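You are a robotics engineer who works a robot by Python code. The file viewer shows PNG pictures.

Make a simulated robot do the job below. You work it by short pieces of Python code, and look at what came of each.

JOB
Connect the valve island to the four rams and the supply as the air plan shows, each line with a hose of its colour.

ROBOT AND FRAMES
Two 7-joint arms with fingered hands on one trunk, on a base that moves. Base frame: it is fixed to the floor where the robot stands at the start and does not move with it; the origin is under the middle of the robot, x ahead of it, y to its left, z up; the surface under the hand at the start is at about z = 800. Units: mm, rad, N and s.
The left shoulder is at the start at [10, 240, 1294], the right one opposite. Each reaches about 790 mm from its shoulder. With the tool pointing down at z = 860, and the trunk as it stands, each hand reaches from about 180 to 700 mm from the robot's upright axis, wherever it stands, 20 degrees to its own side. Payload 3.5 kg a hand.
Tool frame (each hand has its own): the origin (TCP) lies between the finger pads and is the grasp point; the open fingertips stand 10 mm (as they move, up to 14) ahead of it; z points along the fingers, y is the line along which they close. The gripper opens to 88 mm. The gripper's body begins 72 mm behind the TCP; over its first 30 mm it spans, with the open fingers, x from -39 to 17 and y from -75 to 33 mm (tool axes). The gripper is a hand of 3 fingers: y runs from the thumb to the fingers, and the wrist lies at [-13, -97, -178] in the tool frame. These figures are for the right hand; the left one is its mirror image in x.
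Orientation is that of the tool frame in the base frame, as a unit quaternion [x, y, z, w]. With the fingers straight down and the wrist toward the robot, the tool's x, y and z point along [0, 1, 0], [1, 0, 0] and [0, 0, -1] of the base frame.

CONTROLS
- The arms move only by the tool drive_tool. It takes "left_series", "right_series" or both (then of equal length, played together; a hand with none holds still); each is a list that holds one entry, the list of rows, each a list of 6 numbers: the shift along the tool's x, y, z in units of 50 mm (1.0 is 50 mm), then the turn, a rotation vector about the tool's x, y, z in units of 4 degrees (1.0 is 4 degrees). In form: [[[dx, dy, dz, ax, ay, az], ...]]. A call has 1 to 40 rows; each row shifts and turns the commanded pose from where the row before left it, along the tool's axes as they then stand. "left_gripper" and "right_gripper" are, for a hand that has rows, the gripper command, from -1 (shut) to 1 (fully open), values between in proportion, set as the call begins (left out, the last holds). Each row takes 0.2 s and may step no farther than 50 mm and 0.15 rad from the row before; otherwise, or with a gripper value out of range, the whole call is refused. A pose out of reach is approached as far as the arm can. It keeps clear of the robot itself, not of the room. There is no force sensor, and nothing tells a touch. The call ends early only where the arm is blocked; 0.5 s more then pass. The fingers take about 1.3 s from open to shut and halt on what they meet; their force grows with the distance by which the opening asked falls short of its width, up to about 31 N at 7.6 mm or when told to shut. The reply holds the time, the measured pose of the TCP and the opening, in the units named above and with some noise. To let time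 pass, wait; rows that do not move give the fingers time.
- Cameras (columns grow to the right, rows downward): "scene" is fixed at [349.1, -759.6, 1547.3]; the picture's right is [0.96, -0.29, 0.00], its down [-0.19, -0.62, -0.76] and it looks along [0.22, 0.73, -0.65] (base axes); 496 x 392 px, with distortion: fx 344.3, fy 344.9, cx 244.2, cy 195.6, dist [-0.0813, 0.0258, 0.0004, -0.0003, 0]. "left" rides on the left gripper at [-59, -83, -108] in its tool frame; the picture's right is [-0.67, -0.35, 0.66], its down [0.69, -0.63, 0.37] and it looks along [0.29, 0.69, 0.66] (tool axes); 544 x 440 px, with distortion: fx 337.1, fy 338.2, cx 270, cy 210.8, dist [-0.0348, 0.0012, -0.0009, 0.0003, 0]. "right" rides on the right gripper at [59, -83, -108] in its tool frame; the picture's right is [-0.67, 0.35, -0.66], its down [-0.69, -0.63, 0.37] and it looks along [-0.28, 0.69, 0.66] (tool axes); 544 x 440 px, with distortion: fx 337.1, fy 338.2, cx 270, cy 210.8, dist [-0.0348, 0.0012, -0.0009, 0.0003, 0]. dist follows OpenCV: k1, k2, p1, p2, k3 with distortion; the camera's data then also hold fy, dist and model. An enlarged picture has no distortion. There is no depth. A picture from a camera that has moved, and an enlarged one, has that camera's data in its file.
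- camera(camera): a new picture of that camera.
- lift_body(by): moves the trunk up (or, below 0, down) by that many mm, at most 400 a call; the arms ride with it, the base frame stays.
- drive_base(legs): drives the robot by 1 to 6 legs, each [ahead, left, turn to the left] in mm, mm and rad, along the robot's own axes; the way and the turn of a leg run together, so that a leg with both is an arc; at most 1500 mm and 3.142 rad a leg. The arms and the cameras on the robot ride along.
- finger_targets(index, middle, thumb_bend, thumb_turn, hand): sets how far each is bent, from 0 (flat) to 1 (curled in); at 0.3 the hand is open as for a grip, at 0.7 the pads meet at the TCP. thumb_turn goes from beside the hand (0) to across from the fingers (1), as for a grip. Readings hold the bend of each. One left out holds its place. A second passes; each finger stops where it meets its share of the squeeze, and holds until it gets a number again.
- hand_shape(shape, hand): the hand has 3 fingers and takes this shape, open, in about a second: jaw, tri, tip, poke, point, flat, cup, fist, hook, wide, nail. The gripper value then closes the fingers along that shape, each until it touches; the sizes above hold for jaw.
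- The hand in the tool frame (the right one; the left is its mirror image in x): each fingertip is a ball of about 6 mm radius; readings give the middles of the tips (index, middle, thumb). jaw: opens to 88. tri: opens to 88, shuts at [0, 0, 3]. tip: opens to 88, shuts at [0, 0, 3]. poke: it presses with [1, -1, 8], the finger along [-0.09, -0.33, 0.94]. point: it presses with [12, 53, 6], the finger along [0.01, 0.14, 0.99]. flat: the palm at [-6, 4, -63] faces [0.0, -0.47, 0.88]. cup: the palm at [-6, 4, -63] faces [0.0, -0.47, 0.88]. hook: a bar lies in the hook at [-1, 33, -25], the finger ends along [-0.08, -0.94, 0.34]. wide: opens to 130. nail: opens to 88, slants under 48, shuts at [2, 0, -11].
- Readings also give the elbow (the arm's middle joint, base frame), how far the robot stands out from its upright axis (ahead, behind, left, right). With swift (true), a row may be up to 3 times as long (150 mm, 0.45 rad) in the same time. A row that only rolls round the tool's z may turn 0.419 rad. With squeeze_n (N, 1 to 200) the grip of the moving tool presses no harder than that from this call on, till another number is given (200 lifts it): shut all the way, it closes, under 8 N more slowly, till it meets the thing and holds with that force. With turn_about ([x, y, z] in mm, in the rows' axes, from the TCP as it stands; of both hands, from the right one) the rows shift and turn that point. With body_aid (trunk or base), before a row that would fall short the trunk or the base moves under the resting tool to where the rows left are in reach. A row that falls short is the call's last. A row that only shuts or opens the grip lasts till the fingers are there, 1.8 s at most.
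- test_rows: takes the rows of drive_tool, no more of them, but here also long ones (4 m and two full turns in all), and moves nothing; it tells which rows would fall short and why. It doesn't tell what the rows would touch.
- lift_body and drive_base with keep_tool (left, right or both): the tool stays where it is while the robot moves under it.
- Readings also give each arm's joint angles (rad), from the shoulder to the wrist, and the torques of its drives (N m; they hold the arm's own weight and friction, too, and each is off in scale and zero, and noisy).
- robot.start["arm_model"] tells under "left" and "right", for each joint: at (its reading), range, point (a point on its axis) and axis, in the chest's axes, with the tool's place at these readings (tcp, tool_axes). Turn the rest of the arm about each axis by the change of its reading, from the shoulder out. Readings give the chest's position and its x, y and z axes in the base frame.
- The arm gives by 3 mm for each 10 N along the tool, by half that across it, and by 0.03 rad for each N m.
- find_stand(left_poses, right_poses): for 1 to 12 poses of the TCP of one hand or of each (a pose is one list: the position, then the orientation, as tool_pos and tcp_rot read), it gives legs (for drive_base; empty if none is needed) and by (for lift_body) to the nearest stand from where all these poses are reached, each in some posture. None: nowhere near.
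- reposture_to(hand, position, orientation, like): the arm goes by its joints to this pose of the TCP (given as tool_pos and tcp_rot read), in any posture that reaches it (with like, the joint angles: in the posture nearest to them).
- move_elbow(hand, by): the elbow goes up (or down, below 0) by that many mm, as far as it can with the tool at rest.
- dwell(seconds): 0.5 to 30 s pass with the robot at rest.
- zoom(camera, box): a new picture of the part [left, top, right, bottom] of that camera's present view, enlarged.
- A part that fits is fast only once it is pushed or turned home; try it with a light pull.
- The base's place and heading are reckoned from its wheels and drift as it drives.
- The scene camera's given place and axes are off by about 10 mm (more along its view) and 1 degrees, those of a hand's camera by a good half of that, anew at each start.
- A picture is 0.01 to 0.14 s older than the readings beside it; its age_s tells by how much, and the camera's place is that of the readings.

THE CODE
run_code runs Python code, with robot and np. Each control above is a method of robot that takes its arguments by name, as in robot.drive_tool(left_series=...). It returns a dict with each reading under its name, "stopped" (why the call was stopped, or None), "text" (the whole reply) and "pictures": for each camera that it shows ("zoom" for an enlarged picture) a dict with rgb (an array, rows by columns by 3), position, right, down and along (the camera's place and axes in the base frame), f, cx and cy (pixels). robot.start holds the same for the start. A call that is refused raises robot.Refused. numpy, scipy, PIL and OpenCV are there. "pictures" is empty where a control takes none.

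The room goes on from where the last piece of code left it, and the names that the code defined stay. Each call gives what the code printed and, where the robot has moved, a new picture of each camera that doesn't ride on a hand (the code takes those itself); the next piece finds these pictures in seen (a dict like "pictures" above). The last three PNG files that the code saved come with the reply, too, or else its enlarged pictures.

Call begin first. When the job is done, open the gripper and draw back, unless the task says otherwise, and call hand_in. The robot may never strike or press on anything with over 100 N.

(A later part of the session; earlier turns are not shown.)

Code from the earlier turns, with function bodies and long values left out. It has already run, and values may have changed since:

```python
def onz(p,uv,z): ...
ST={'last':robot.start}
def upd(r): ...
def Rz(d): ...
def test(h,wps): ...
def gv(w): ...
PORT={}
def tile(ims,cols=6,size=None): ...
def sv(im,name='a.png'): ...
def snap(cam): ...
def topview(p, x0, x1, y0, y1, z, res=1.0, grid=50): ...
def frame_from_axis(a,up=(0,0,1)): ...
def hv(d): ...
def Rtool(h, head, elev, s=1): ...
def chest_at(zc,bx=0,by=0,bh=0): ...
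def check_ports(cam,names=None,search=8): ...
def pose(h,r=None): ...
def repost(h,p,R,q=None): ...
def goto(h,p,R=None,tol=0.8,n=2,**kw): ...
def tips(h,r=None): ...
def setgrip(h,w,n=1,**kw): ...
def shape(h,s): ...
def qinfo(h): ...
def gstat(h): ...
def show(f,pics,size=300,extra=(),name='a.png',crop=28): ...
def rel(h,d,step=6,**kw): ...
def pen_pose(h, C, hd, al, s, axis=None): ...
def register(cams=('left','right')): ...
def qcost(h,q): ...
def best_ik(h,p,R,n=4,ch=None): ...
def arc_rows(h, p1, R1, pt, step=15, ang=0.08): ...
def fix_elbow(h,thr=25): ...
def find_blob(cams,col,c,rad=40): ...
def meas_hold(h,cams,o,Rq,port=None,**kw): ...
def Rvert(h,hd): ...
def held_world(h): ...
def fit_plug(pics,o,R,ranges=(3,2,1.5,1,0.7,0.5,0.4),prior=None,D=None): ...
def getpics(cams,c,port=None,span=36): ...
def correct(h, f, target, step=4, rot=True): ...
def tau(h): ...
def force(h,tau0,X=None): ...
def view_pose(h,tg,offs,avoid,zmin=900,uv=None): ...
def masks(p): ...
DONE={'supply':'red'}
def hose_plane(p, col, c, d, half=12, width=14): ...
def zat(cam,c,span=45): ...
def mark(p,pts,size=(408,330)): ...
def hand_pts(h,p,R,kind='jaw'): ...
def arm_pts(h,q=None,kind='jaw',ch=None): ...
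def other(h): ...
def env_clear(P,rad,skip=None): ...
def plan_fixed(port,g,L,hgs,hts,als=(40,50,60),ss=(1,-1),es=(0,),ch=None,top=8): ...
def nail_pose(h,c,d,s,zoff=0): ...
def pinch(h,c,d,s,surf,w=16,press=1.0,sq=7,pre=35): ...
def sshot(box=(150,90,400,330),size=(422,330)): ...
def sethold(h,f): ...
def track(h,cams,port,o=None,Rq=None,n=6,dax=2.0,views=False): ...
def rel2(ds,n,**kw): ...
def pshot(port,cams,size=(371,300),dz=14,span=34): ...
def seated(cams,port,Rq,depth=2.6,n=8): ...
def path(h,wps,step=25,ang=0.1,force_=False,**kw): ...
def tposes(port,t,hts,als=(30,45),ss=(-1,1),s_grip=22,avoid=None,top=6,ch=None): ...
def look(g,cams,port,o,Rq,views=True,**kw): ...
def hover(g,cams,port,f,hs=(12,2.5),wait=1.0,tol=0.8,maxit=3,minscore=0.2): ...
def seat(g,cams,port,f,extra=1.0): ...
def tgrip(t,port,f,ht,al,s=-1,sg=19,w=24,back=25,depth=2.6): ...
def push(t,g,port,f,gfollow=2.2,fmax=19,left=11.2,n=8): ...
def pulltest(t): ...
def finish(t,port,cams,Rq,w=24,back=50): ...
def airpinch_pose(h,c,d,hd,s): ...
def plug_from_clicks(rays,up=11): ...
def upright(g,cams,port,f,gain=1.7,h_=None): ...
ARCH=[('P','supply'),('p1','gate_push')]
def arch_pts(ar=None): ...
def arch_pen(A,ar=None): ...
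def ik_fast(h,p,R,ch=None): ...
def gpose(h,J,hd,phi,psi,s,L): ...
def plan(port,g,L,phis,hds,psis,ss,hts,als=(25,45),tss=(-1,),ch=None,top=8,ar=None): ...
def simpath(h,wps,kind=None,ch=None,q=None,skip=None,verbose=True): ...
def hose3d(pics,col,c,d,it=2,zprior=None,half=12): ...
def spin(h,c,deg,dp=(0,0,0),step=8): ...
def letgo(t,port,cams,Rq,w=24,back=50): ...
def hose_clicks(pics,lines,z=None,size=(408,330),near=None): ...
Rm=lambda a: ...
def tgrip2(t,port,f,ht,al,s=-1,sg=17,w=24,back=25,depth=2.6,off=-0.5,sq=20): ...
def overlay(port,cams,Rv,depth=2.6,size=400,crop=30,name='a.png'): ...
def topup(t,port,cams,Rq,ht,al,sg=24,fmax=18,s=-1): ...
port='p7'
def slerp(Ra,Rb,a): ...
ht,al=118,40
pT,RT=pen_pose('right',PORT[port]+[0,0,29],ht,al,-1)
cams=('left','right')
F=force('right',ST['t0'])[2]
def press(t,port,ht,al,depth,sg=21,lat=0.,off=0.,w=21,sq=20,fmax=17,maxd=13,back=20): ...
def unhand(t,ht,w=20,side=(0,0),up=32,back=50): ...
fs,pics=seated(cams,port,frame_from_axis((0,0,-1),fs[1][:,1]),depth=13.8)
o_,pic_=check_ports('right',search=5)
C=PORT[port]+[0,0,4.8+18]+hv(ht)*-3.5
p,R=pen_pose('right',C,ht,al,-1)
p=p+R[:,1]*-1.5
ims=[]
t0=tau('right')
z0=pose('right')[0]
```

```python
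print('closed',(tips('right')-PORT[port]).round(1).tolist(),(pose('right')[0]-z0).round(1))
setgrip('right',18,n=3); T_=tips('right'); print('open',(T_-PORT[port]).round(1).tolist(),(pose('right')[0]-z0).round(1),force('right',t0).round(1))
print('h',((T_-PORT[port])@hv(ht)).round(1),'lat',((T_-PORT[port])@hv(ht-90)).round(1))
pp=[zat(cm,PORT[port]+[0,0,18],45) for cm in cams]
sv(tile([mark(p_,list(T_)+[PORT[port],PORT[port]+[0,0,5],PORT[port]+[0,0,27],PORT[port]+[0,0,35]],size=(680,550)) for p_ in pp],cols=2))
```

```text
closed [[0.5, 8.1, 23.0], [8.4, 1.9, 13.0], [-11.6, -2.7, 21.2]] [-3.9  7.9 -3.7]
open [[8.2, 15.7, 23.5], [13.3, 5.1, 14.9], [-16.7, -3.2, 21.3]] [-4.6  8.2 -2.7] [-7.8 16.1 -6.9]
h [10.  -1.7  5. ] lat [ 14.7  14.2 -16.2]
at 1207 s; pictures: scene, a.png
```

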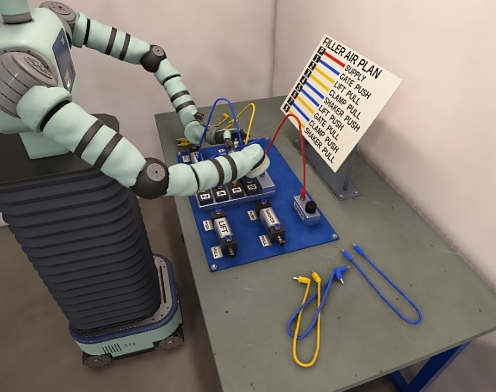

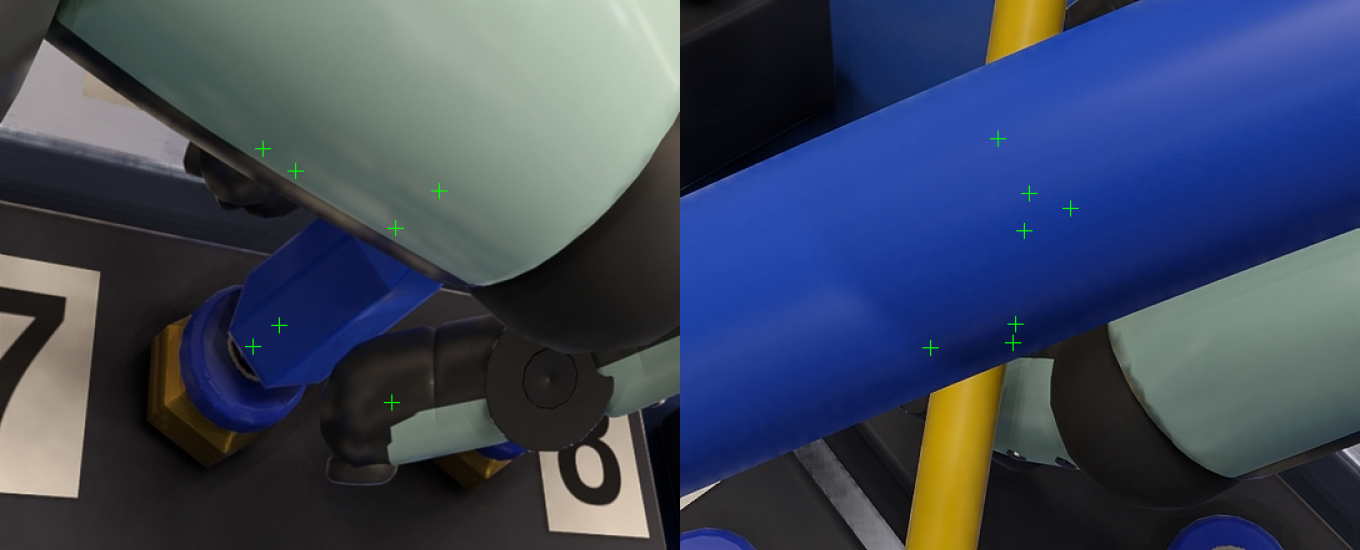

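```python
p,R=pose('right')
path('right',[(p-R[:,2]*20+[-3,0,8],R),(p-hv(ht)*55+[-14,-6,38],R)],step=8); print(force('right',t0).round(1))
ims=[]; pshot('P',('right',),size=(520,420),dz=14,span=45); pshot(port,cams,size=(520,420),dz=14,span=45); sv(tile(ims,cols=3))
```

```text
[-7.3 17.9 -8.5]
at 1210 s; pictures: scene, a.png
```

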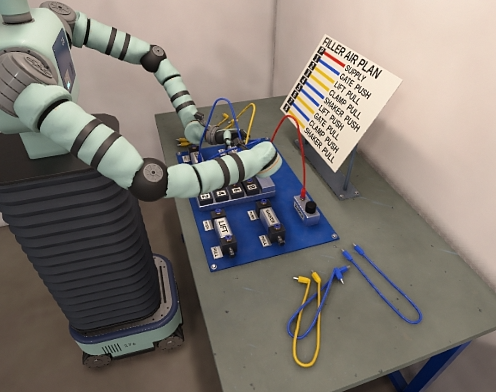

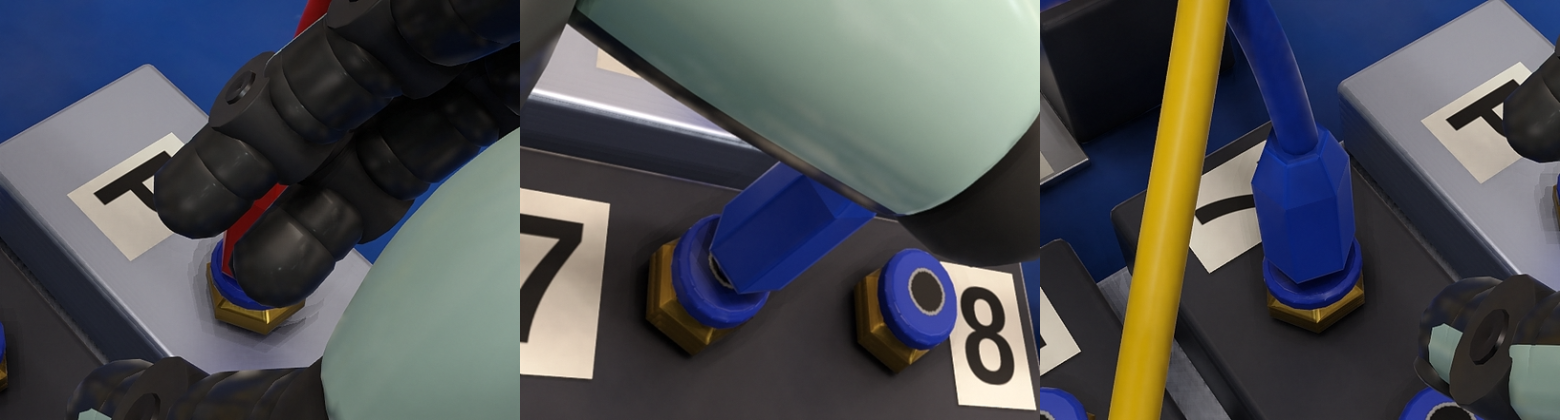

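```python
p,R=pose('right'); path('right',[(p+[0,-55,15],R),(np.array([580,-50,985.]),R)],step=12)
setgrip('left',24,n=3); p,R=pose('left'); print(p)
path('left',[(p-R[:,2]*22+[-3,0,0],R)],step=6)
path('left',[(np.array([572,180,p[2]+3]),R),(np.array([550,225,p[2]+3]),R),(np.array([538,290,975.]),R)],step=8,grip=gv(10)); upd(robot.dwell(seconds=1))
ims=[snap('right')['rgb'],snap('left')['rgb']]; sshot((170,70,320,210),(544,440)); sv(tile(ims,cols=3,size=(544,440)))
```

```text
[594.129 127.332 966.   ]
at 1222 s; pictures: scene, a.png
```

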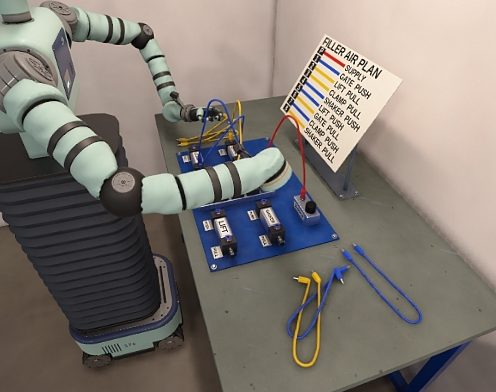

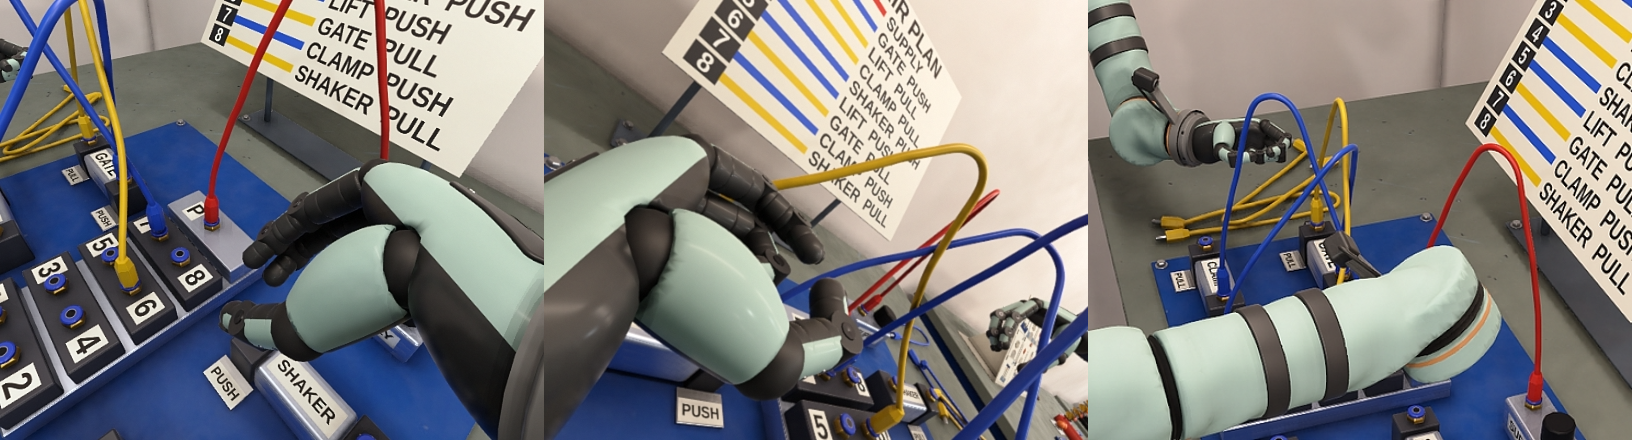

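```python
def creep(t,wps,fmax=8,step=6,grip=None):
    t0=ST['tf']
    for p,R in wps:
        r=path(t,[(p,R)],step=step,**({'grip':grip} if grip is not None else {})); F=force(t,t0); e=p-pose(t)[0]
        print('F',F.round(0),'err',e.round(1),end='; ')
        if np.linalg.norm(F)>fmax: print('CONTACT'); return False
    print(); return True
ht,al=95,32
C=PORT[port]+[0,-1.5,4+25]; p,R=pen_pose('right',C,ht,al,-1)
P_,rad=hand_pts('right',p,R); print('env',env_clear(P_,rad,port),env_clear(P_-[0,0,6],rad,port))
path('right',[(p-hv(ht)*110+[0,0,45],R),(p-hv(ht)*70+[4,0,25],R)],step=12,grip=gv(17)); ST['tf']=tau('right')
ok=creep('right',[(p-hv(ht)*45+[4,0,18],R),(p-hv(ht)*28+[2,0,12],R),(p-hv(ht)*14+[0,0,5],R),(p,R)])
T_=tips('right'); print('h',((T_-C)@hv(ht)).round(1),'lat',((T_-C)@hv(ht-90)).round(1),'z',(T_-C)[:,2].round(1))
ims=[]; pshot(port,cams,size=(520,420),dz=18,span=55); sv(tile(ims,cols=2))
```

```text
env 6.249023251255682 3.691855677760614
F [-1. -1.  1.] err [ 2.8  0.3 -0.7]; F [-2. -2.  2.] err [-1.4 -0.3  0.6]; F [-3. -3.  3.] err [-0.2  0.9  0. ]; F [-3. -4.  4.] err [-0.3  0.3 -1.1]; 
h [ 5.6 -7.   0.8] lat [ 16.   14.3 -15.2] z [ 3.7 -3.2  1.8]
at 1229 s; pictures: scene, a.png
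```

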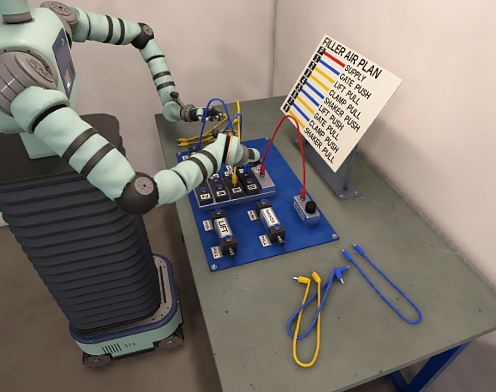

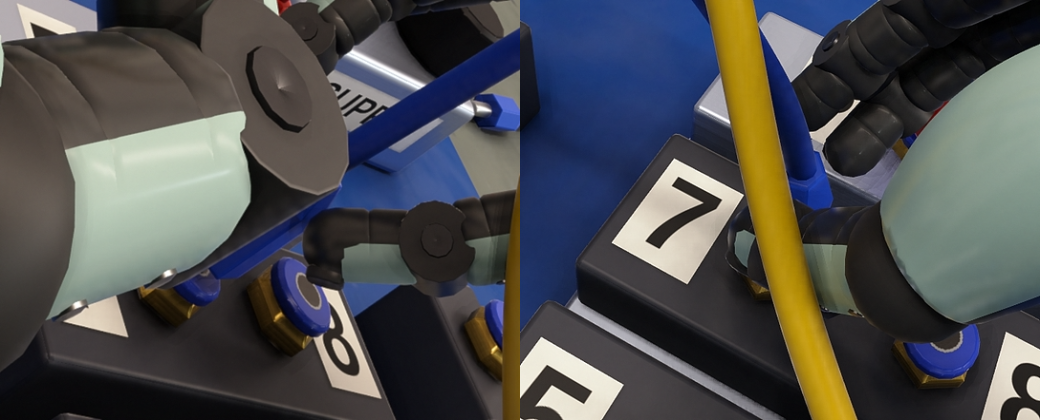

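```python
t0=tau('right'); ST['t0']=t0; z0=pose('right')[0]
setgrip('right',0,n=3,squeeze_n=18); print(gstat('right'),force('right',t0).round(1),(pose('right')[0]-z0).round(1))
for k in range(9):
    rel('right',[0,0,-3],step=3); F=force('right',t0); print('%.1f mm %.1f N'%((pose('right')[0]-z0)[2],F[2]),end='; ')
    if F[2]>17 or (pose('right')[0]-z0)[2]<-11: break
print(gstat('right'))
unhand('right',ht,w=17,up=30,back=65)
cams=('right',)
o_,pic_=check_ports('right',search=5); print({k:v.round(1) for k,v in o_.items()})
ims=[]; pshot(port,('right','left'),size=(520,420),dz=10,span=34); pshot('P',('right',),size=(520,420),dz=10,span=34); sv(tile(ims,cols=3))
```

```text
w 3.5 tips [[7.0, 3.1, 2.2], [-10.0, 10.4, 4.1], [-0.7, -8.1, 1.4]] gap 2.8 [0.3 0.1 2.5] [-2.2 -0.6 -0.5]
0.7 mm 9.7 N; -1.8 mm 10.5 N; -4.5 mm 13.8 N; -5.0 mm 17.6 N; w 3.6 tips [[2.4, 3.7, 2.9], [-10.8, 9.0, 2.8], [0.0, -9.5, 2.2]] gap 3.8
{'p5': array([ 0. , -2.5, -0. ]), 'p8': array([-0.1, -2.5,  0. ]), 'shaker_push': array([-0.2, -2.3,  0. ])}
at 1238 s; pictures: scene, a.png
```

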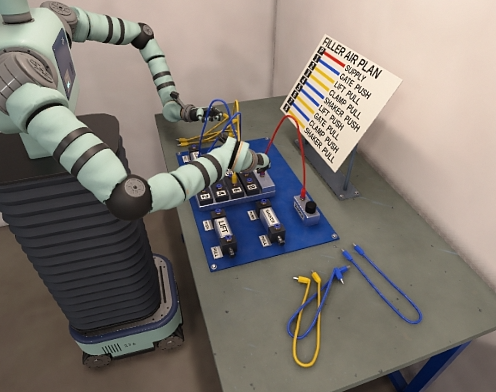

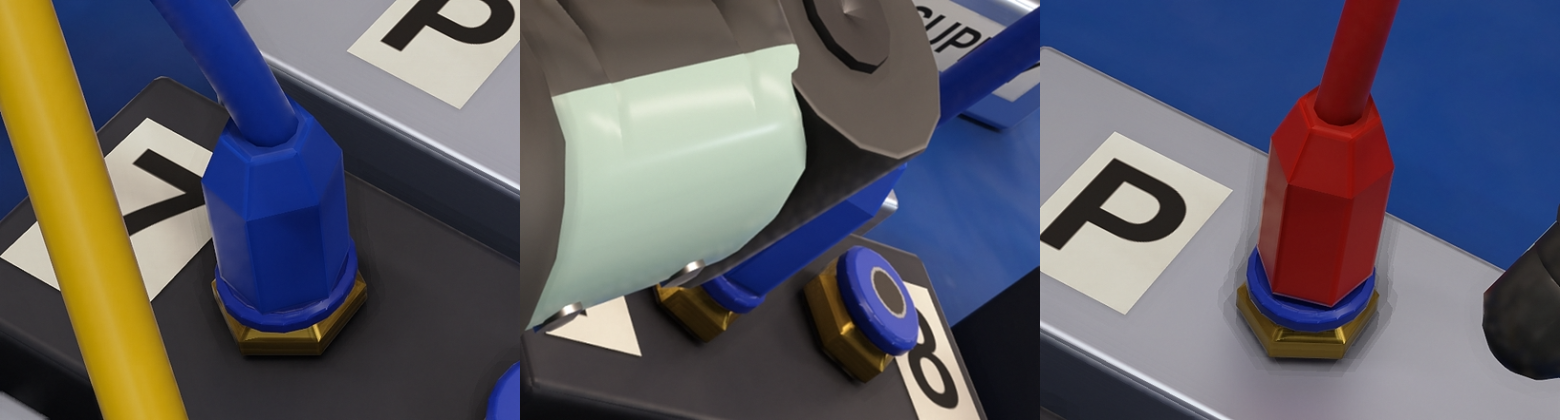

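```python
DONE['p7']='blue'; ARCH.append(('clamp_push','p7'))
register(('right',))
def press2(t,port,ht,al,depth=13.3,sg=24,w=17,sq=18,fmax=17,maxd=9,side=(0,0),run=True):
    C=PORT[port]+[0,0,13.8-depth+sg]; p,R=pen_pose(t,C,ht,al,-1); s=np.array([side[0],side[1],0.])
    P_,rad=hand_pts(t,p,R); print('env %.0f %.0f'%(env_clear(P_,rad,port),env_clear(P_-[0,0,6],rad,port)))
    path(t,[(p-hv(ht)*55+s+[0,0,25],R)],step=12,grip=gv(w)); ST['tf']=tau(t)
    if not creep(t,[(p-hv(ht)*30+s/2+[0,0,12],R),(p-hv(ht)*14+[0,0,5],R),(p,R)],fmax=9): return False
    t0=tau(t); ST['t0']=t0; z0=pose(t)[0]
    setgrip(t,0,n=3,squeeze_n=sq); print(gstat(t),force(t,t0).round(1),(pose(t)[0]-z0).round(1))
    for k in range(9):
        rel(t,[0,0,-3],step=3); F=force(t,t0); print('%.1f mm %.1f N'%((pose(t)[0]-z0)[2],F[2]),end='; ')
        if F[2]>fmax or (pose(t)[0]-z0)[2]<-maxd: break
    print(gstat(t)); unhand(t,ht,w=w,up=28,back=60,side=side); return True
press2('right','P',72,32)
ims=[]; pshot('P',('right',),size=(520,420),dz=10,span=34); pshot('p7',('right',),size=(520,420),dz=10,span=34); sv(tile(ims,cols=2))
```

```text
right 3 [-0.1 -2.4]; drift {'d': array([-0.771,  5.434,  0.   ]), 'th': np.float64(0.006736549157267943)} rms 0.09
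env 12 10
F [ 1. -0. -0.] err [ 0.3  0.2 -0.7]; F [ 1. -0. -0.] err [-2.2 -0.3  0.5]; F [-1. -2.  1.] err [ 3.6  0.2 -0.2]; 
w 10.1 tips [[4.7, 8.3, 2.1], [-9.6, 10.2, 2.9], [0.5, -8.9, 1.8]] gap 6.1 [ 2.3  1.  -0.1] [0.4 0.3 0.2]
-0.4 mm 3.7 N; -1.8 mm 9.7 N; -2.5 mm 13.8 N; -3.0 mm 17.3 N; w 10.4 tips [[6.4, 6.4, 2.3], [-9.9, 10.7, 2.7], [0.9, -8.0, 0.7]] gap 4.6
at 1251 s; pictures: scene, a.png
```

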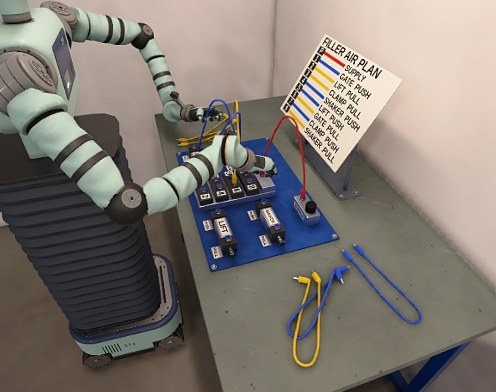

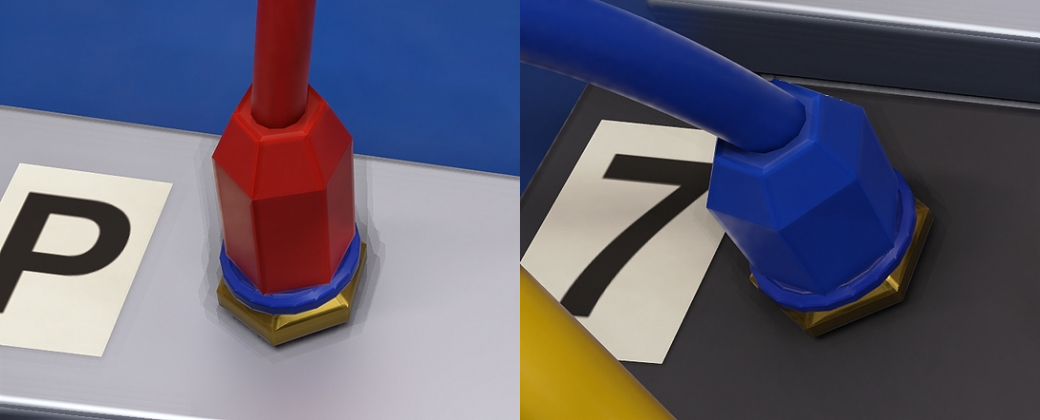

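```python
p,R=pose('right'); R2=pen_pose('right',PORT['p1'],100,45,-1)[1]
wr=[(np.array([600,-20,950.]),R),(np.array([560,-50,960.]),R2)]; simpath('right',wr); path('right',wr,step=12)
p,R=pose('left'); wl=[(np.array([535,350,985.]),R)]; simpath('left',wl); path('left',wl,step=12)
ims=[]
for n,cm in (('p1','right'),('p6','right'),('supply','scene'),('gate_push','scene'),('gate_push','right'),('clamp_push','right'),('gate_pull','scene'),('supply','right')):
    try: pshot(n,(cm,),size=(400,324),dz=10,span=26)
    except Exception as e: print(n,cm,e); ims.append(np.zeros((324,400,3),np.uint8))
sv(tile(ims,cols=4))
```

```text
right [env,arch,arm,sign,|q6|] [[65, 61, 222, 153, 98], [90, 95, 298, 185, 67]] q [ 0.41  1.05 -0.54  1.49  2.13 -0.83  0.2 ] elbow [ 214. -262. 1135.]
left [env,arch,arm,sign,|q6|] [[74, 36, 364, 236, 122]] q [ 1.11  0.93 -2.02  1.6  -1.21 -1.23 -1.42] elbow [ 330.  646. 1201.]
at 1257 s; pictures: scene, a.png
```

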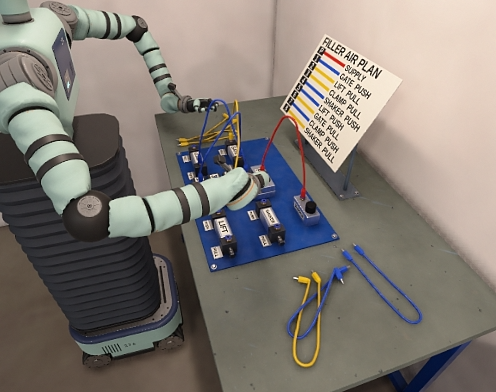

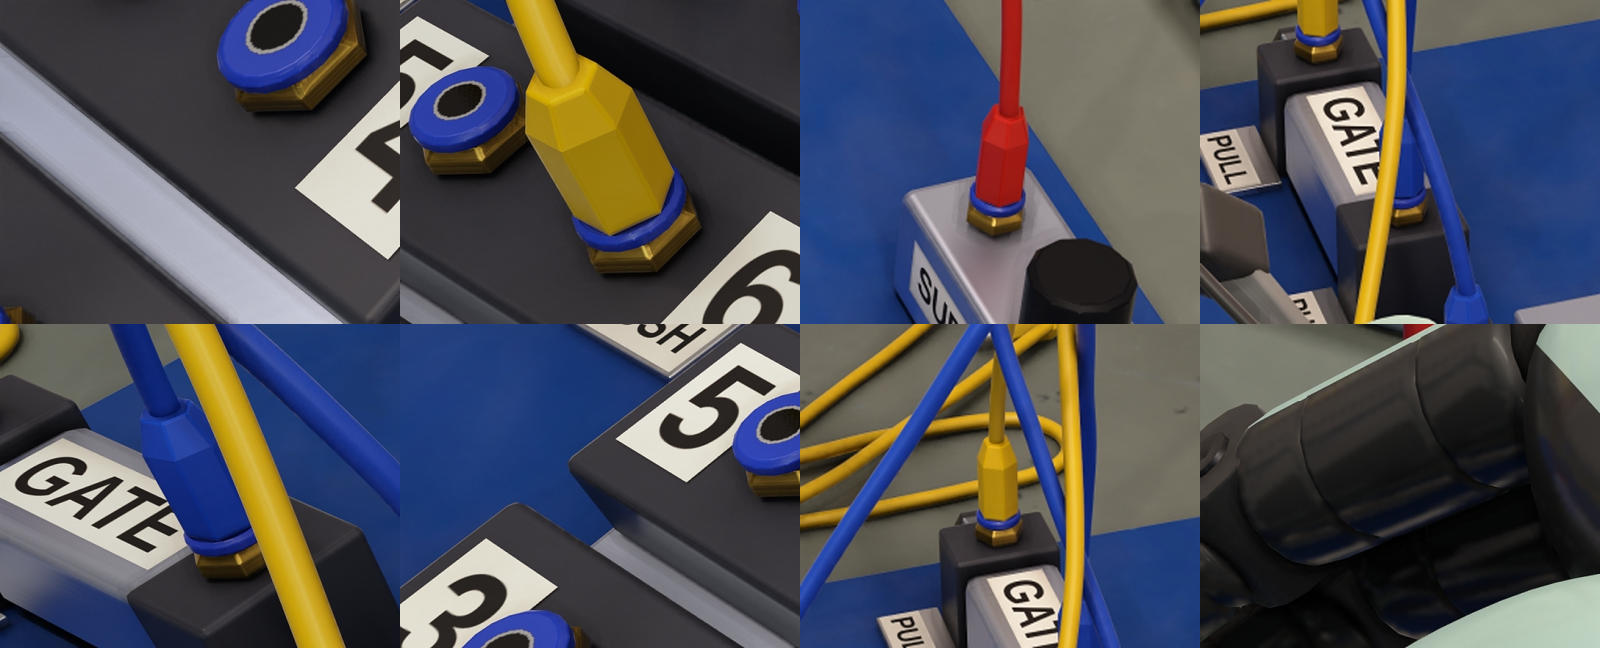

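```python
ht,al=90,38
p,R=pen_pose('right',PORT['p1']+[0,0,25],ht,al,-1)
wr=[(np.array([470,0,950.]),R),(p-hv(ht)*55+[0,0,25],R)]; simpath('right',wr+[(p,R)],skip='p1'); path('right',wr,step=15,grip=gv(17))
ims=[]; pshot('p1',('right',),size=(520,420),dz=10,span=30)
press2('right','p1',ht,al)
pshot('p1',('right',),size=(520,420),dz=10,span=30); sv(tile(ims,cols=2))
```

```text
right [env,arch,arm,sign,|q6|] [[87, 109, 330, 228, 54], [54, 43, 276, 301, 67], [27, -9, 231, 312, 82]] q [ 0.12  0.7  -0.65  2.02  0.67 -0.85  1.33] elbow [ 147. -197. 1033.]
env 23 17
F [-1. -2.  2.] err [-2.8 -1.8 -2.4]; F [-2. -4.  3.] err [ 0.8 -0.   2.9]; F [-2. -3.  2.] err [ 0.8  0.1 -1.5]; 
w 5.1 tips [[4.7, 8.1, 2.5], [-9.5, 10.4, 3.7], [-0.1, -8.3, 2.0]] gap 5.6 [ 0.8 -0.6  2. ] [ 0.1 -0.4  0.5]
0.8 mm 9.3 N; 0.4 mm 13.7 N; -0.8 mm 18.1 N; w 5.0 tips [[8.9, 5.3, 1.3], [-9.5, 10.4, 3.7], [1.4, -7.1, 2.1]] gap 2.9
at 1272 s; pictures: scene, a.png
```

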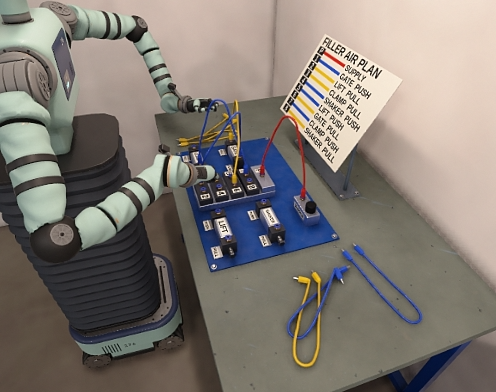

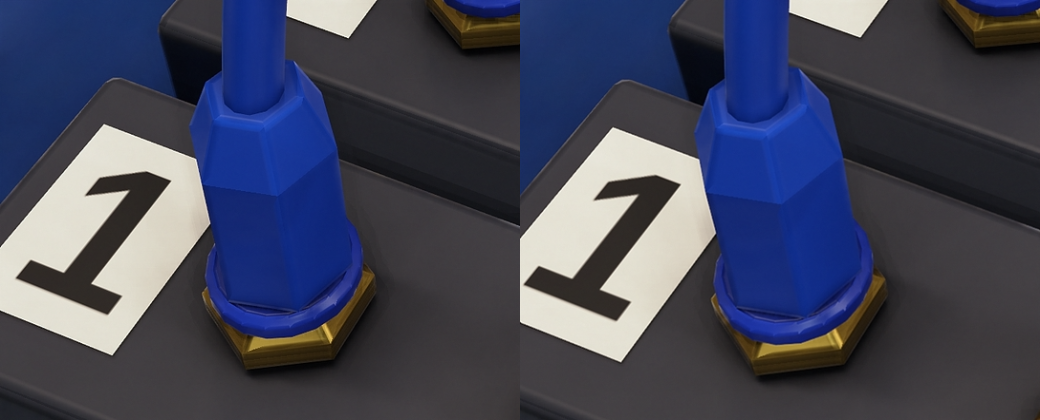

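```python
p,R=pose('right'); path('right',[(np.array([480,-20,980.]),R),(np.array([500,-80,1080.]),R)],step=20)
p,R=pose('left'); path('left',[(np.array([525,460,1020.]),R)],step=20)
ht,al=-75,36
pT,RT=pen_pose('left',PORT['gate_push']+[0,0,25],ht,al,-1)
ps_=np.array([540,450,1000.]); b=best_ik('left',ps_,RT); print(b)
repost('left',ps_,RT,b[1]); shape('left','jaw'); setgrip('left',17,n=2); print(qinfo('left'))
wl=[(np.array([550,350,930.]),RT),(np.array([565,300,915.]),RT),(pT-hv(ht)*55+[-12,0,25],RT)]
simpath('left',wl+[(pT,RT)],skip='gate_push'); path('left',wl,step=12)
ims=[snap('left')['rgb']]; pshot('gate_push',('left',),size=(544,440),dz=10,span=30); sv(tile(ims,cols=2))
```

```text
(np.float64(0.21422583618450966), array([ 0.192,  0.641, -0.127,  2.03 ,  1.065, -1.336,  1.308]), array([ 166.503,  636.217, 1037.048]))
left q [ 0.2   0.66 -0.14  2.03  1.06 -1.32  1.32] margin 0.48 elbow [168.2, 636.7, 1043.9]
left [env,arch,arm,sign,|q6|] [[45, 33, 394, 223, 121], [27, -2, 344, 207, 117], [27, -10, 331, 191, 115], [36, -11, 284, 164, 101]] q [ 0.46  0.11 -0.47  1.41  0.39 -1.01  1.38] elbow [ 241.  469. 1009.]
at 1287 s; pictures: scene, a.png
```

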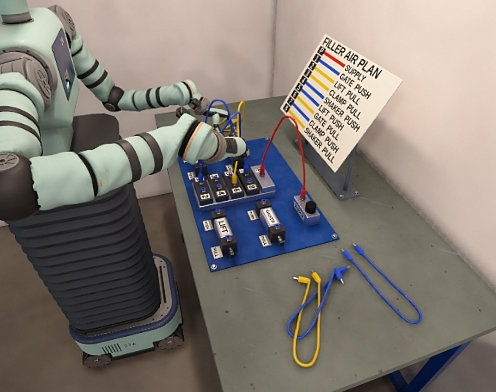

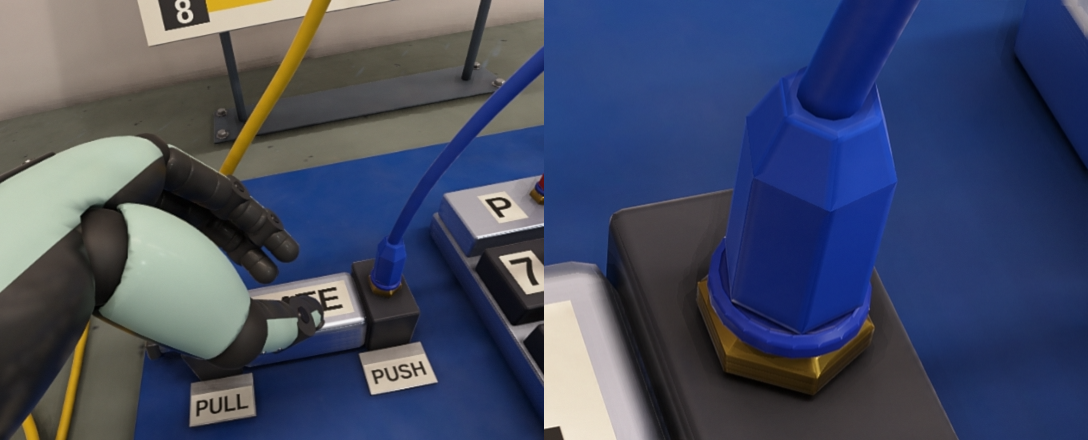

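```python
z=zat('left',PORT['gate_push']+[0,0,10],30); sc=np.array(z['rgb'].shape[1::-1])/[544,440]
X=onz(z,np.array([833-544,100])*sc,PORT['gate_push'][2]+30.5); print('top',(X-PORT['gate_push']).round(1))
offL=(X-PORT['gate_push'])*[1,1,0]
sav=PORT['gate_push'].copy(); PORT['gate_push']=sav+offL*0.8
try: press2('left','gate_push',ht,al,side=(-12,0))
finally: PORT['gate_push']=sav
ims=[]; pshot('gate_push',('left',),size=(544,440),dz=10,span=30); sv(tile(ims,cols=1))
```

```text
top [-0.7  0.6 30.5]
env 25 19
F [-2.  0.  2.] err [-0.1  0.3  0.2]; F [-3.  1.  2.] err [-0.8  0.2 -0.4]; F [-2. -0.  1.] err [-0.2  1.9 -2.3]; 
w 7.0 tips [[-4.8, 7.1, 2.6], [9.8, 10.7, 2.1], [-0.1, -7.6, 1.7]] gap 4.5 [-0.2  0.7  1.1] [0.1 0.3 0.2]
-1.0 mm 7.1 N; -3.1 mm 11.0 N; -1.4 mm 18.3 N; w 5.6 tips [[-4.9, 5.9, 2.4], [9.1, 12.2, 3.9], [-0.2, -6.9, 0.7]] gap 4.0
at 1300 s; pictures: scene, a.png
```

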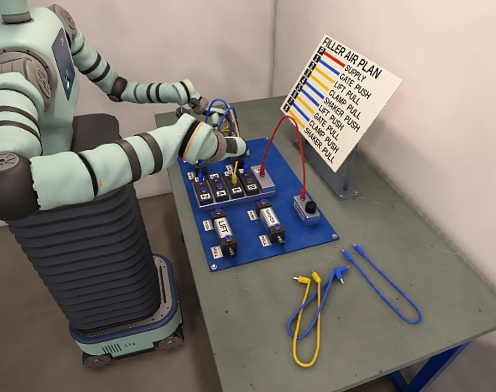

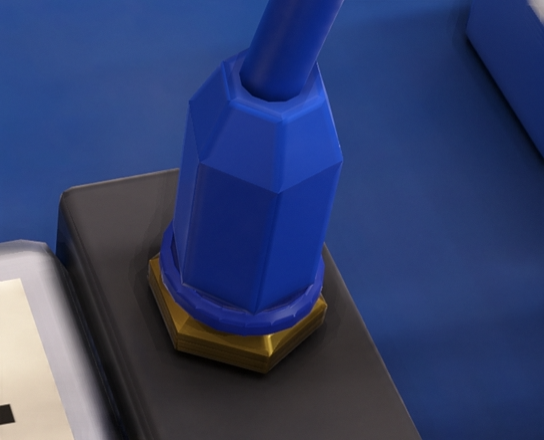

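```python
ht,al=-75,45
pT,RT=pen_pose('left',PORT['p5']+[0,0,31],ht,al,-1)
for h_ in (-60,-70,-80,-90):
    p_,R_=pen_pose('left',PORT['p5']+[0,0,31],h_,al,-1); P_,rad=hand_pts('left',p_,R_); b=best_ik('left',p_,R_)
    print(h_,'env %.0f %.0f'%(env_clear(P_,rad,'p5'),env_clear(P_-[0,0,14],rad,'p5')),np.round(arch_pen((P_,rad))),round(b[0],2),'cam',P_[-1].round(),'wrist',P_[-2].round())
wl=[(np.array([555,300,915.]),RT),(np.array([545,240,905.]),RT)]; simpath('left',wl); path('left',wl,step=10)
p,R=pose('right'); path('right',[(np.array([520,-150,1150.]),R)],step=20)
ims=[snap('left')['rgb'],snap('right')['rgb']]; sshot((170,80,310,210),(544,440)); sv(tile(ims,cols=3,size=(544,440)))
```

```text
-60 env 19 15 [6. 3.] 0.46 cam [ 463.  114. 1013.] wrist [ 400.  194. 1011.]
-70 env 14 12 [ 29. -17.] 0.38 cam [ 462.  130. 1013.] wrist [ 415.  219. 1011.]
-80 env 10 7 [ 49. -36.] 0.39 cam [ 464.  146. 1013.] wrist [ 433.  242. 1011.]
-90 env 6 3 [ 46. -34.] 0.43 cam [ 469.  160. 1013.] wrist [ 455.  261. 1011.]
left [env,arch,arm,sign,|q6|] [[27, -5, 349, 206, 90], [32, 7, 308, 223, 93]] q [ 0.29  0.28 -0.6   1.73  0.38 -0.95  1.58] elbow [194. 524. 996.]
at 1305 s; pictures: scene, a.png
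```

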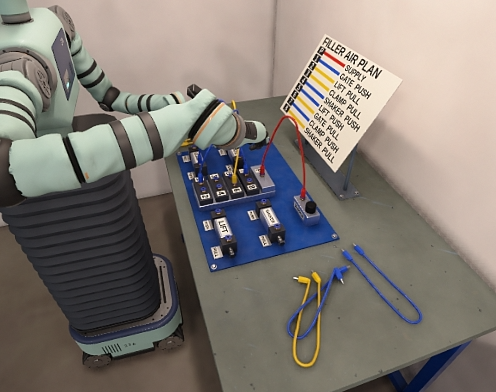

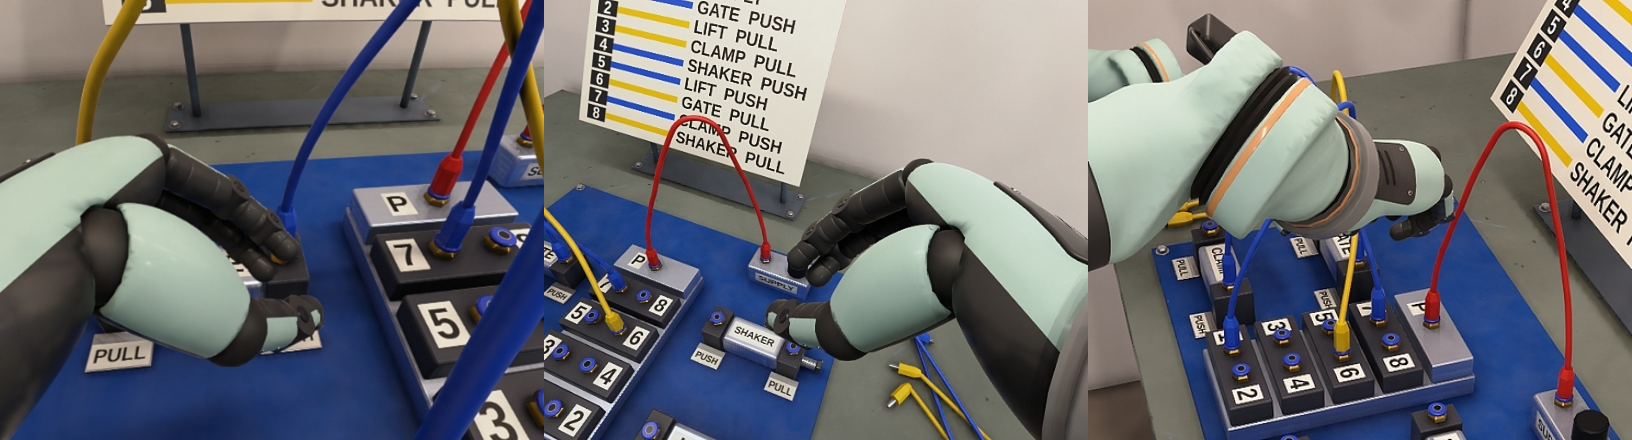

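```python
def envtab(port,t,done,hts,als=(25,35,45),sg=22):
    sav=dict(DONE); DONE.update({k:'x' for k in done})
    try:
        for al_ in als:
            row=[]
            for h_ in hts:
                p_,R_=pen_pose(t,PORT[port]+[0,0,11.2+sg],h_,al_,-1); P_,rad=hand_pts(t,p_,R_)
                row.append('%d:%.0f/%.0f'%(h_,env_clear(P_,rad,port),env_clear(P_-[0,0,14],rad,port)))
            print(port,t,done,al_,' '.join(row))
    finally: DONE.clear(); DONE.update(sav)
H=(0,15,30,45,60,75,90,105,120,135,150)
envtab('p5','right',[],H); envtab('p3','right',['p5'],H); envtab('p3','right',[],H)
envtab('p8','right',['p5','p3'],H); envtab('p4','right',['p5','p3'],H); envtab('p2','right',['p5','p3','p4'],H)
```

```text
p5 right [] 25 0:4/-6 15:3/-9 30:3/-8 45:6/-2 60:11/5 75:14/9 90:9/3 105:7/0 120:8/1 135:12/6 150:9/-1
p5 right [] 35 0:3/-5 15:1/-10 30:1/-10 45:4/-4 60:8/3 75:14/10 90:9/4 105:6/-0 120:6/-0 135:9/3 150:7/-3
p5 right [] 45 0:3/-3 15:-0/-10 30:-1/-11 45:1/-7 60:6/1 75:12/8 90:9/5 105:5/-0 120:4/-1 135:7/1 150:5/-5
p3 right ['p5'] 25 0:29/18 15:29/18 30:25/18 45:19/14 60:15/8 75:13/5 90:9/3 105:7/0 120:8/2 135:12/6 150:17/13
p3 right ['p5'] 35 0:28/18 15:29/18 30:22/17 45:16/11 60:12/6 75:11/4 90:9/4 105:6/-0 120:6/-0 135:9/4 150:15/10
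p3 right ['p5'] 45 0:26/17 15:26/16 30:19/10 45:14/6 60:10/4 75:9/3 90:9/4 105:5/-0 120:4/-1 135:7/2 150:12/5
p3 right [] 25 0:29/18 15:29/18 30:25/18 45:19/14 60:15/8 75:13/5 90:13/6 105:16/10 120:21/16 135:27/18 150:31/18
p3 right [] 35 0:28/18 15:29/18 30:22/17 45:16/11 60:12/6 75:11/4 90:13/6 105:17/11 120:22/18 135:29/18 150:31/18
p3 right [] 45 0:26/17 15:26/16 30:19/10 45:14/6 60:10/4 75:9/3 90:12/4 105:17/6 120:23/13 135:30/17 150:31/17
p8 right ['p5', 'p3'] 25 0:8/-3 15:10/2 30:15/8 45:19/14 60:15/8 75:13/5 90:13/6 105:14/9 120:11/5 135:10/4 150:13/7
p8 right ['p5', 'p3'] 35 0:7/-3 15:11/3 30:16/11 45:16/11 60:12/6 75:11/4 90:13/6 105:14/10 120:10/5 135:9/3 150:10/5
p8 right ['p5', 'p3'] 45 0:6/-2 15:11/5 30:17/8 45:14/6 60:10/4 75:9/3 90:12/7 105:14/11 120:9/5 135:7/2 150:8/3
p4 right ['p5', 'p3'] 25 0:8/-3 15:10/2 30:15/8 45:21/15 60:20/16 75:14/9 90:9/3 105:7/0 120:8/2 135:12/6 150:13/8
p4 right ['p5', 'p3'] 35 0:7/-3 15:11/3 30:16/11 45:21/17 60:21/18 75:14/10 90:9/4 105:6/-0 120:6/-0 135:9/4 150:14/10
p4 right ['p5', 'p3'] 45 0:6/-2 15:11/5 30:17/8 45:21/16 60:21/17 75:15/12 90:9/5 105:5/-0 120:4/-1 135:7/2 150:12/5
p2 right ['p5', 'p3', 'p4'] 25 0:8/-3 15:10/2 30:15/8 45:21/15 60:20/16 75:14/9 90:9/3 105:7/0 120:8/2 135:12/6 150:13/8
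p2 right ['p5', 'p3', 'p4'] 35 0:7/-3 15:11/3 30:16/11 45:21/18 60:21/18 75:14/10 90:9/4 105:6/-0 120:6/-0 135:9/4 150:14/10
p2 right ['p5', 'p3', 'p4'] 45 0:6/-2 15:11/5 30:17/13 45:21/17 60:21/17 75:15/12 90:9/5 105:5/-0 120:4/-1 135:7/2 150:12/5
at 1305 s; pictures: none, as the robot has not moved
```

```python
p,R=pose('left'); wl=[(np.array([555,300,915.]),R),(np.array([550,350,930.]),R),(np.array([535,450,1000.]),R),(np.array([480,500,1230.]),Rz(30)@R)]
simpath('left',wl); path('left',wl,step=20); print(qinfo('left'))
p,R=pose('right'); Rp=Rtool('right',90,90,1)
wr=[(np.array([520,-230,1120.]),slerp(R,Rp,0.6)),(np.array([520,-250,1100.]),Rp)]; simpath('right',wr); path('right',wr,step=20)
r=upd(robot.drive_base(legs=[[15,-250,0]])); print(r['stopped'],r['robot x, y, heading'],pose('right')[0],pose('left')[0])
pr=snap('right'); sv(tile([pr['rgb'],topview(pr,480,920,-520,-160,804,res=0.8)],cols=2,size=(544,560)))
```

```text
left [env,arch,arm,sign,|q6|] [[29, 6, 421, 218, 90], [32, 14, 470, 222, 87], [71, 60, 515, 232, 81], [184, 154, 547, 284, -1]] q [ 0.37  1.56  0.    2.49  1.43 -1.54  2.61] elbow [ 154.  757. 1286.]
left q [ 0.4   1.46  0.03  2.51  1.47 -1.68  2.62] margin 0.01 elbow [166.3, 750.5, 1257.5]
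right [env,arch,arm,sign,|q6|] [[279, 249, 560, 347, 96], [267, 290, 559, 363, 97]] q [ 0.25  1.69 -0.29  1.82  1.7  -0.99  0.65] elbow [ 142. -317. 1307.]
None [86.4, -23.9, 0.011] [ 538.199 -489.568 1098.4  ] [ 493.111  259.227 1230.1  ]
at 1315 s; pictures: scene, a.png
```

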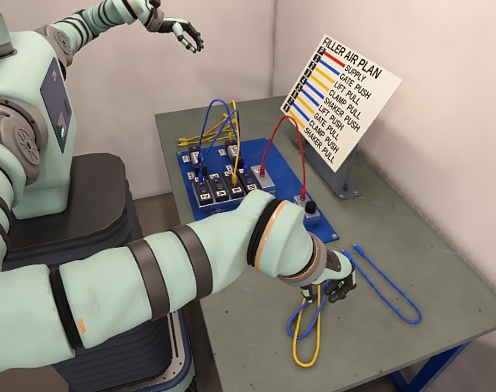

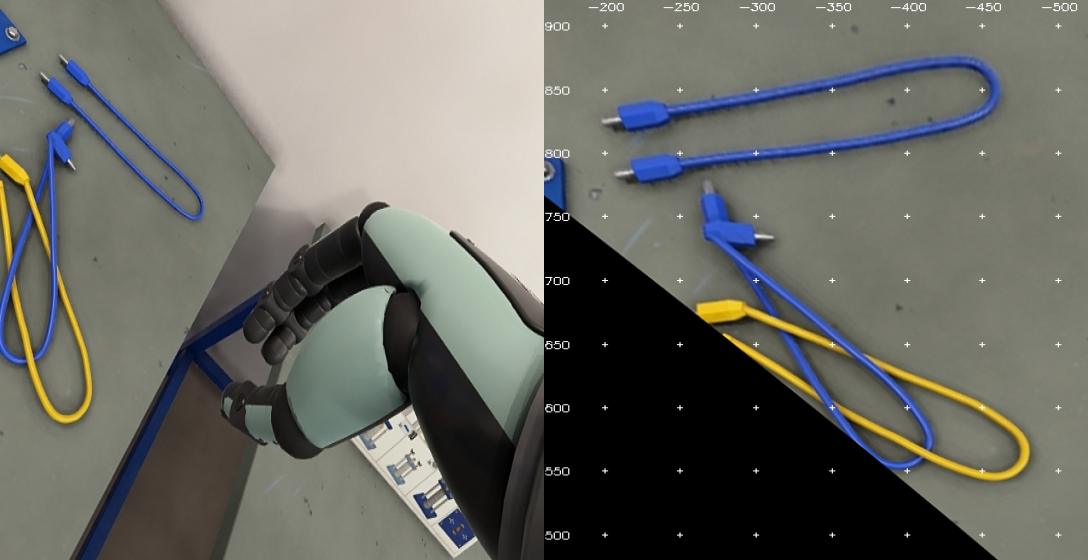

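```python
shape('right','nail')
p_,R_=nail_pose('right',(558,-478,805),hv(155),1)
for zc in (1272,1200): 
    b=best_ik('right',p_,R_,ch=chest_at(zc,86.4,-24)); print(zc,None if b is None else (round(b[0],2),b[1].round(2)))
wr=[(np.array([530,-470,1000.]),Rtool('right',125,90,1)),(p_+[-5,-10,95],R_)]; simpath('right',wr+[(p_,R_)]); print(test('right',wr+[(p_,R_)]).split('\n')[0])
```

```text
1272 None
1200 (np.float64(0.11), array([ 0.5 ,  0.88, -0.17,  0.93,  2.04, -1.61, -1.03]))
right [env,arch,arm,sign,|q6|] [[204, 453, 557, 471, 94], [97, 438, 538, 457, 117], [5, 423, 505, 453, -1]] q [ 0.81  0.68 -0.3   0.05  2.04 -1.51 -1.6 ] elbow [ 346. -407. 1134.]
right hand would fall short: row 5 (row 5: the arm is stretched; short by 12.0 mm and 0.0 rad; the last pose is in reach with the trunk moved by -100.0 mm; with body_aid the robot looks for a place from which the rows are in reach)
at 1317 s; pictures: scene
```

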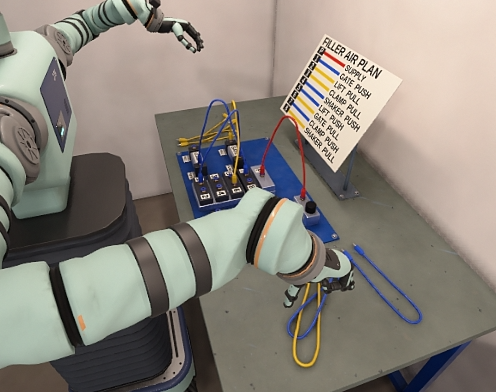

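```python
p,R=pose('left'); wl=[(np.array([590,330,1250.]),R)]; simpath('left',wl); path('left',wl,step=20)
r=upd(robot.lift_body(by=-120.,keep_tool='both')); print(r['stopped'],r['chest position'],qinfo('left'))
simpath('right',wr+[(p_,R_)]); path('right',wr,step=20); print(qinfo('right'))
c0=np.array([558,-478,805.]); pp=[zat(cm,c0,50) for cm in ('right','scene')]
c,d=hose3d(pp,'yellow',c0,hv(155),zprior=804,half=6)
sv(tile([mark(p,[c,c+d*10,c-d*10],size=(480,400)) for p in pp],cols=2))
```

```text
left [env,arch,arm,sign,|q6|] [[346, 144, 555, 317, 154]] q [ 0.56  1.32 -0.06  2.05  1.44 -1.54  2.16] elbow [ 216.  500. 1233.]
None [100.3, -24.0, 1151.0] left q [ 0.97  1.54 -0.06  1.96  1.84 -1.76  2.24] margin 0.55 elbow [249.9, 495.8, 1193.5]
right [env,arch,arm,sign,|q6|] [[204, 453, 540, 471, 79], [97, 438, 549, 457, 93], [2, 428, 546, 455, 120]] q [ 0.65  1.34 -0.85  1.19  2.58 -1.2  -1.19] elbow [ 269. -532. 1088.]
right q [ 0.68  1.54 -0.78  1.34  2.67 -1.31 -1.03] margin 0.19 elbow [246.6, -550.4, 1143.8]
hose at [ 559.5 -474.7  804. ] head 157.7 pitch -1.2 views [13] sv 0.00
at 1329 s; pictures: scene, a.png
```

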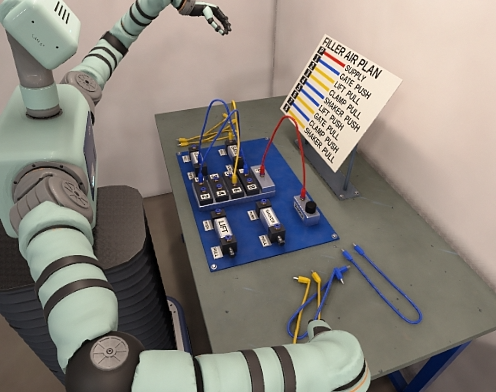

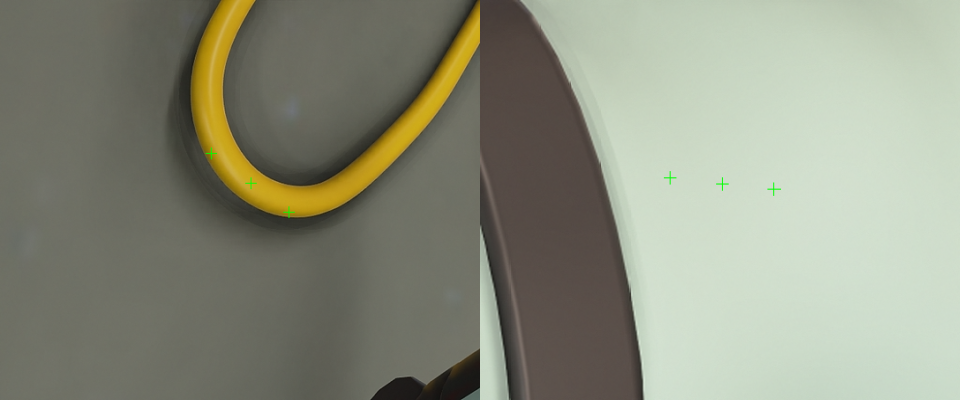

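```python
pinch('right',c+[-1,0,0],hv(156),1,800.5,w=19)
rel('right',[0,0,20],step=6)
ims=[snap('right')['rgb']]
p,R=pose('right')
wr=[(np.array([545,-490,900.]),Rz(-8)@R),(np.array([520,-470,980.]),Rz(-25)@R),(np.array([490,-420,1060.]),Rz(-45)@R)]
simpath('right',wr); path('right',wr[:2],step=10); ims.append(snap('right')['rgb'])
path('right',wr[2:],step=10); ims.append(snap('right')['rgb']); sv(tile(ims,cols=3,size=(520,420))); print(gstat('right'))
```

```text
tips [[567.2, -460.6, 807.1], [554.3, -491.5, 807.4]]
w 0.4 tips [[2.9, 4.7, -10.4], [-7.4, -3.2, -43.2], [2.0, -9.6, -11.0]] gap -1.7
right [env,arch,arm,sign,|q6|] [[49, 428, 549, 452, 115], [131, 447, 548, 464, 83], [211, 439, 530, 470, 54]] q [ 0.5   2.39 -0.63  2.13  2.65 -0.54 -0.31] elbow [ 141. -480. 1355.]
w 0.4 tips [[2.9, 4.7, -10.4], [-6.5, -2.1, -49.0], [2.0, -9.6, -11.0]] gap -1.1
at 1346 s; pictures: scene, a.png
```

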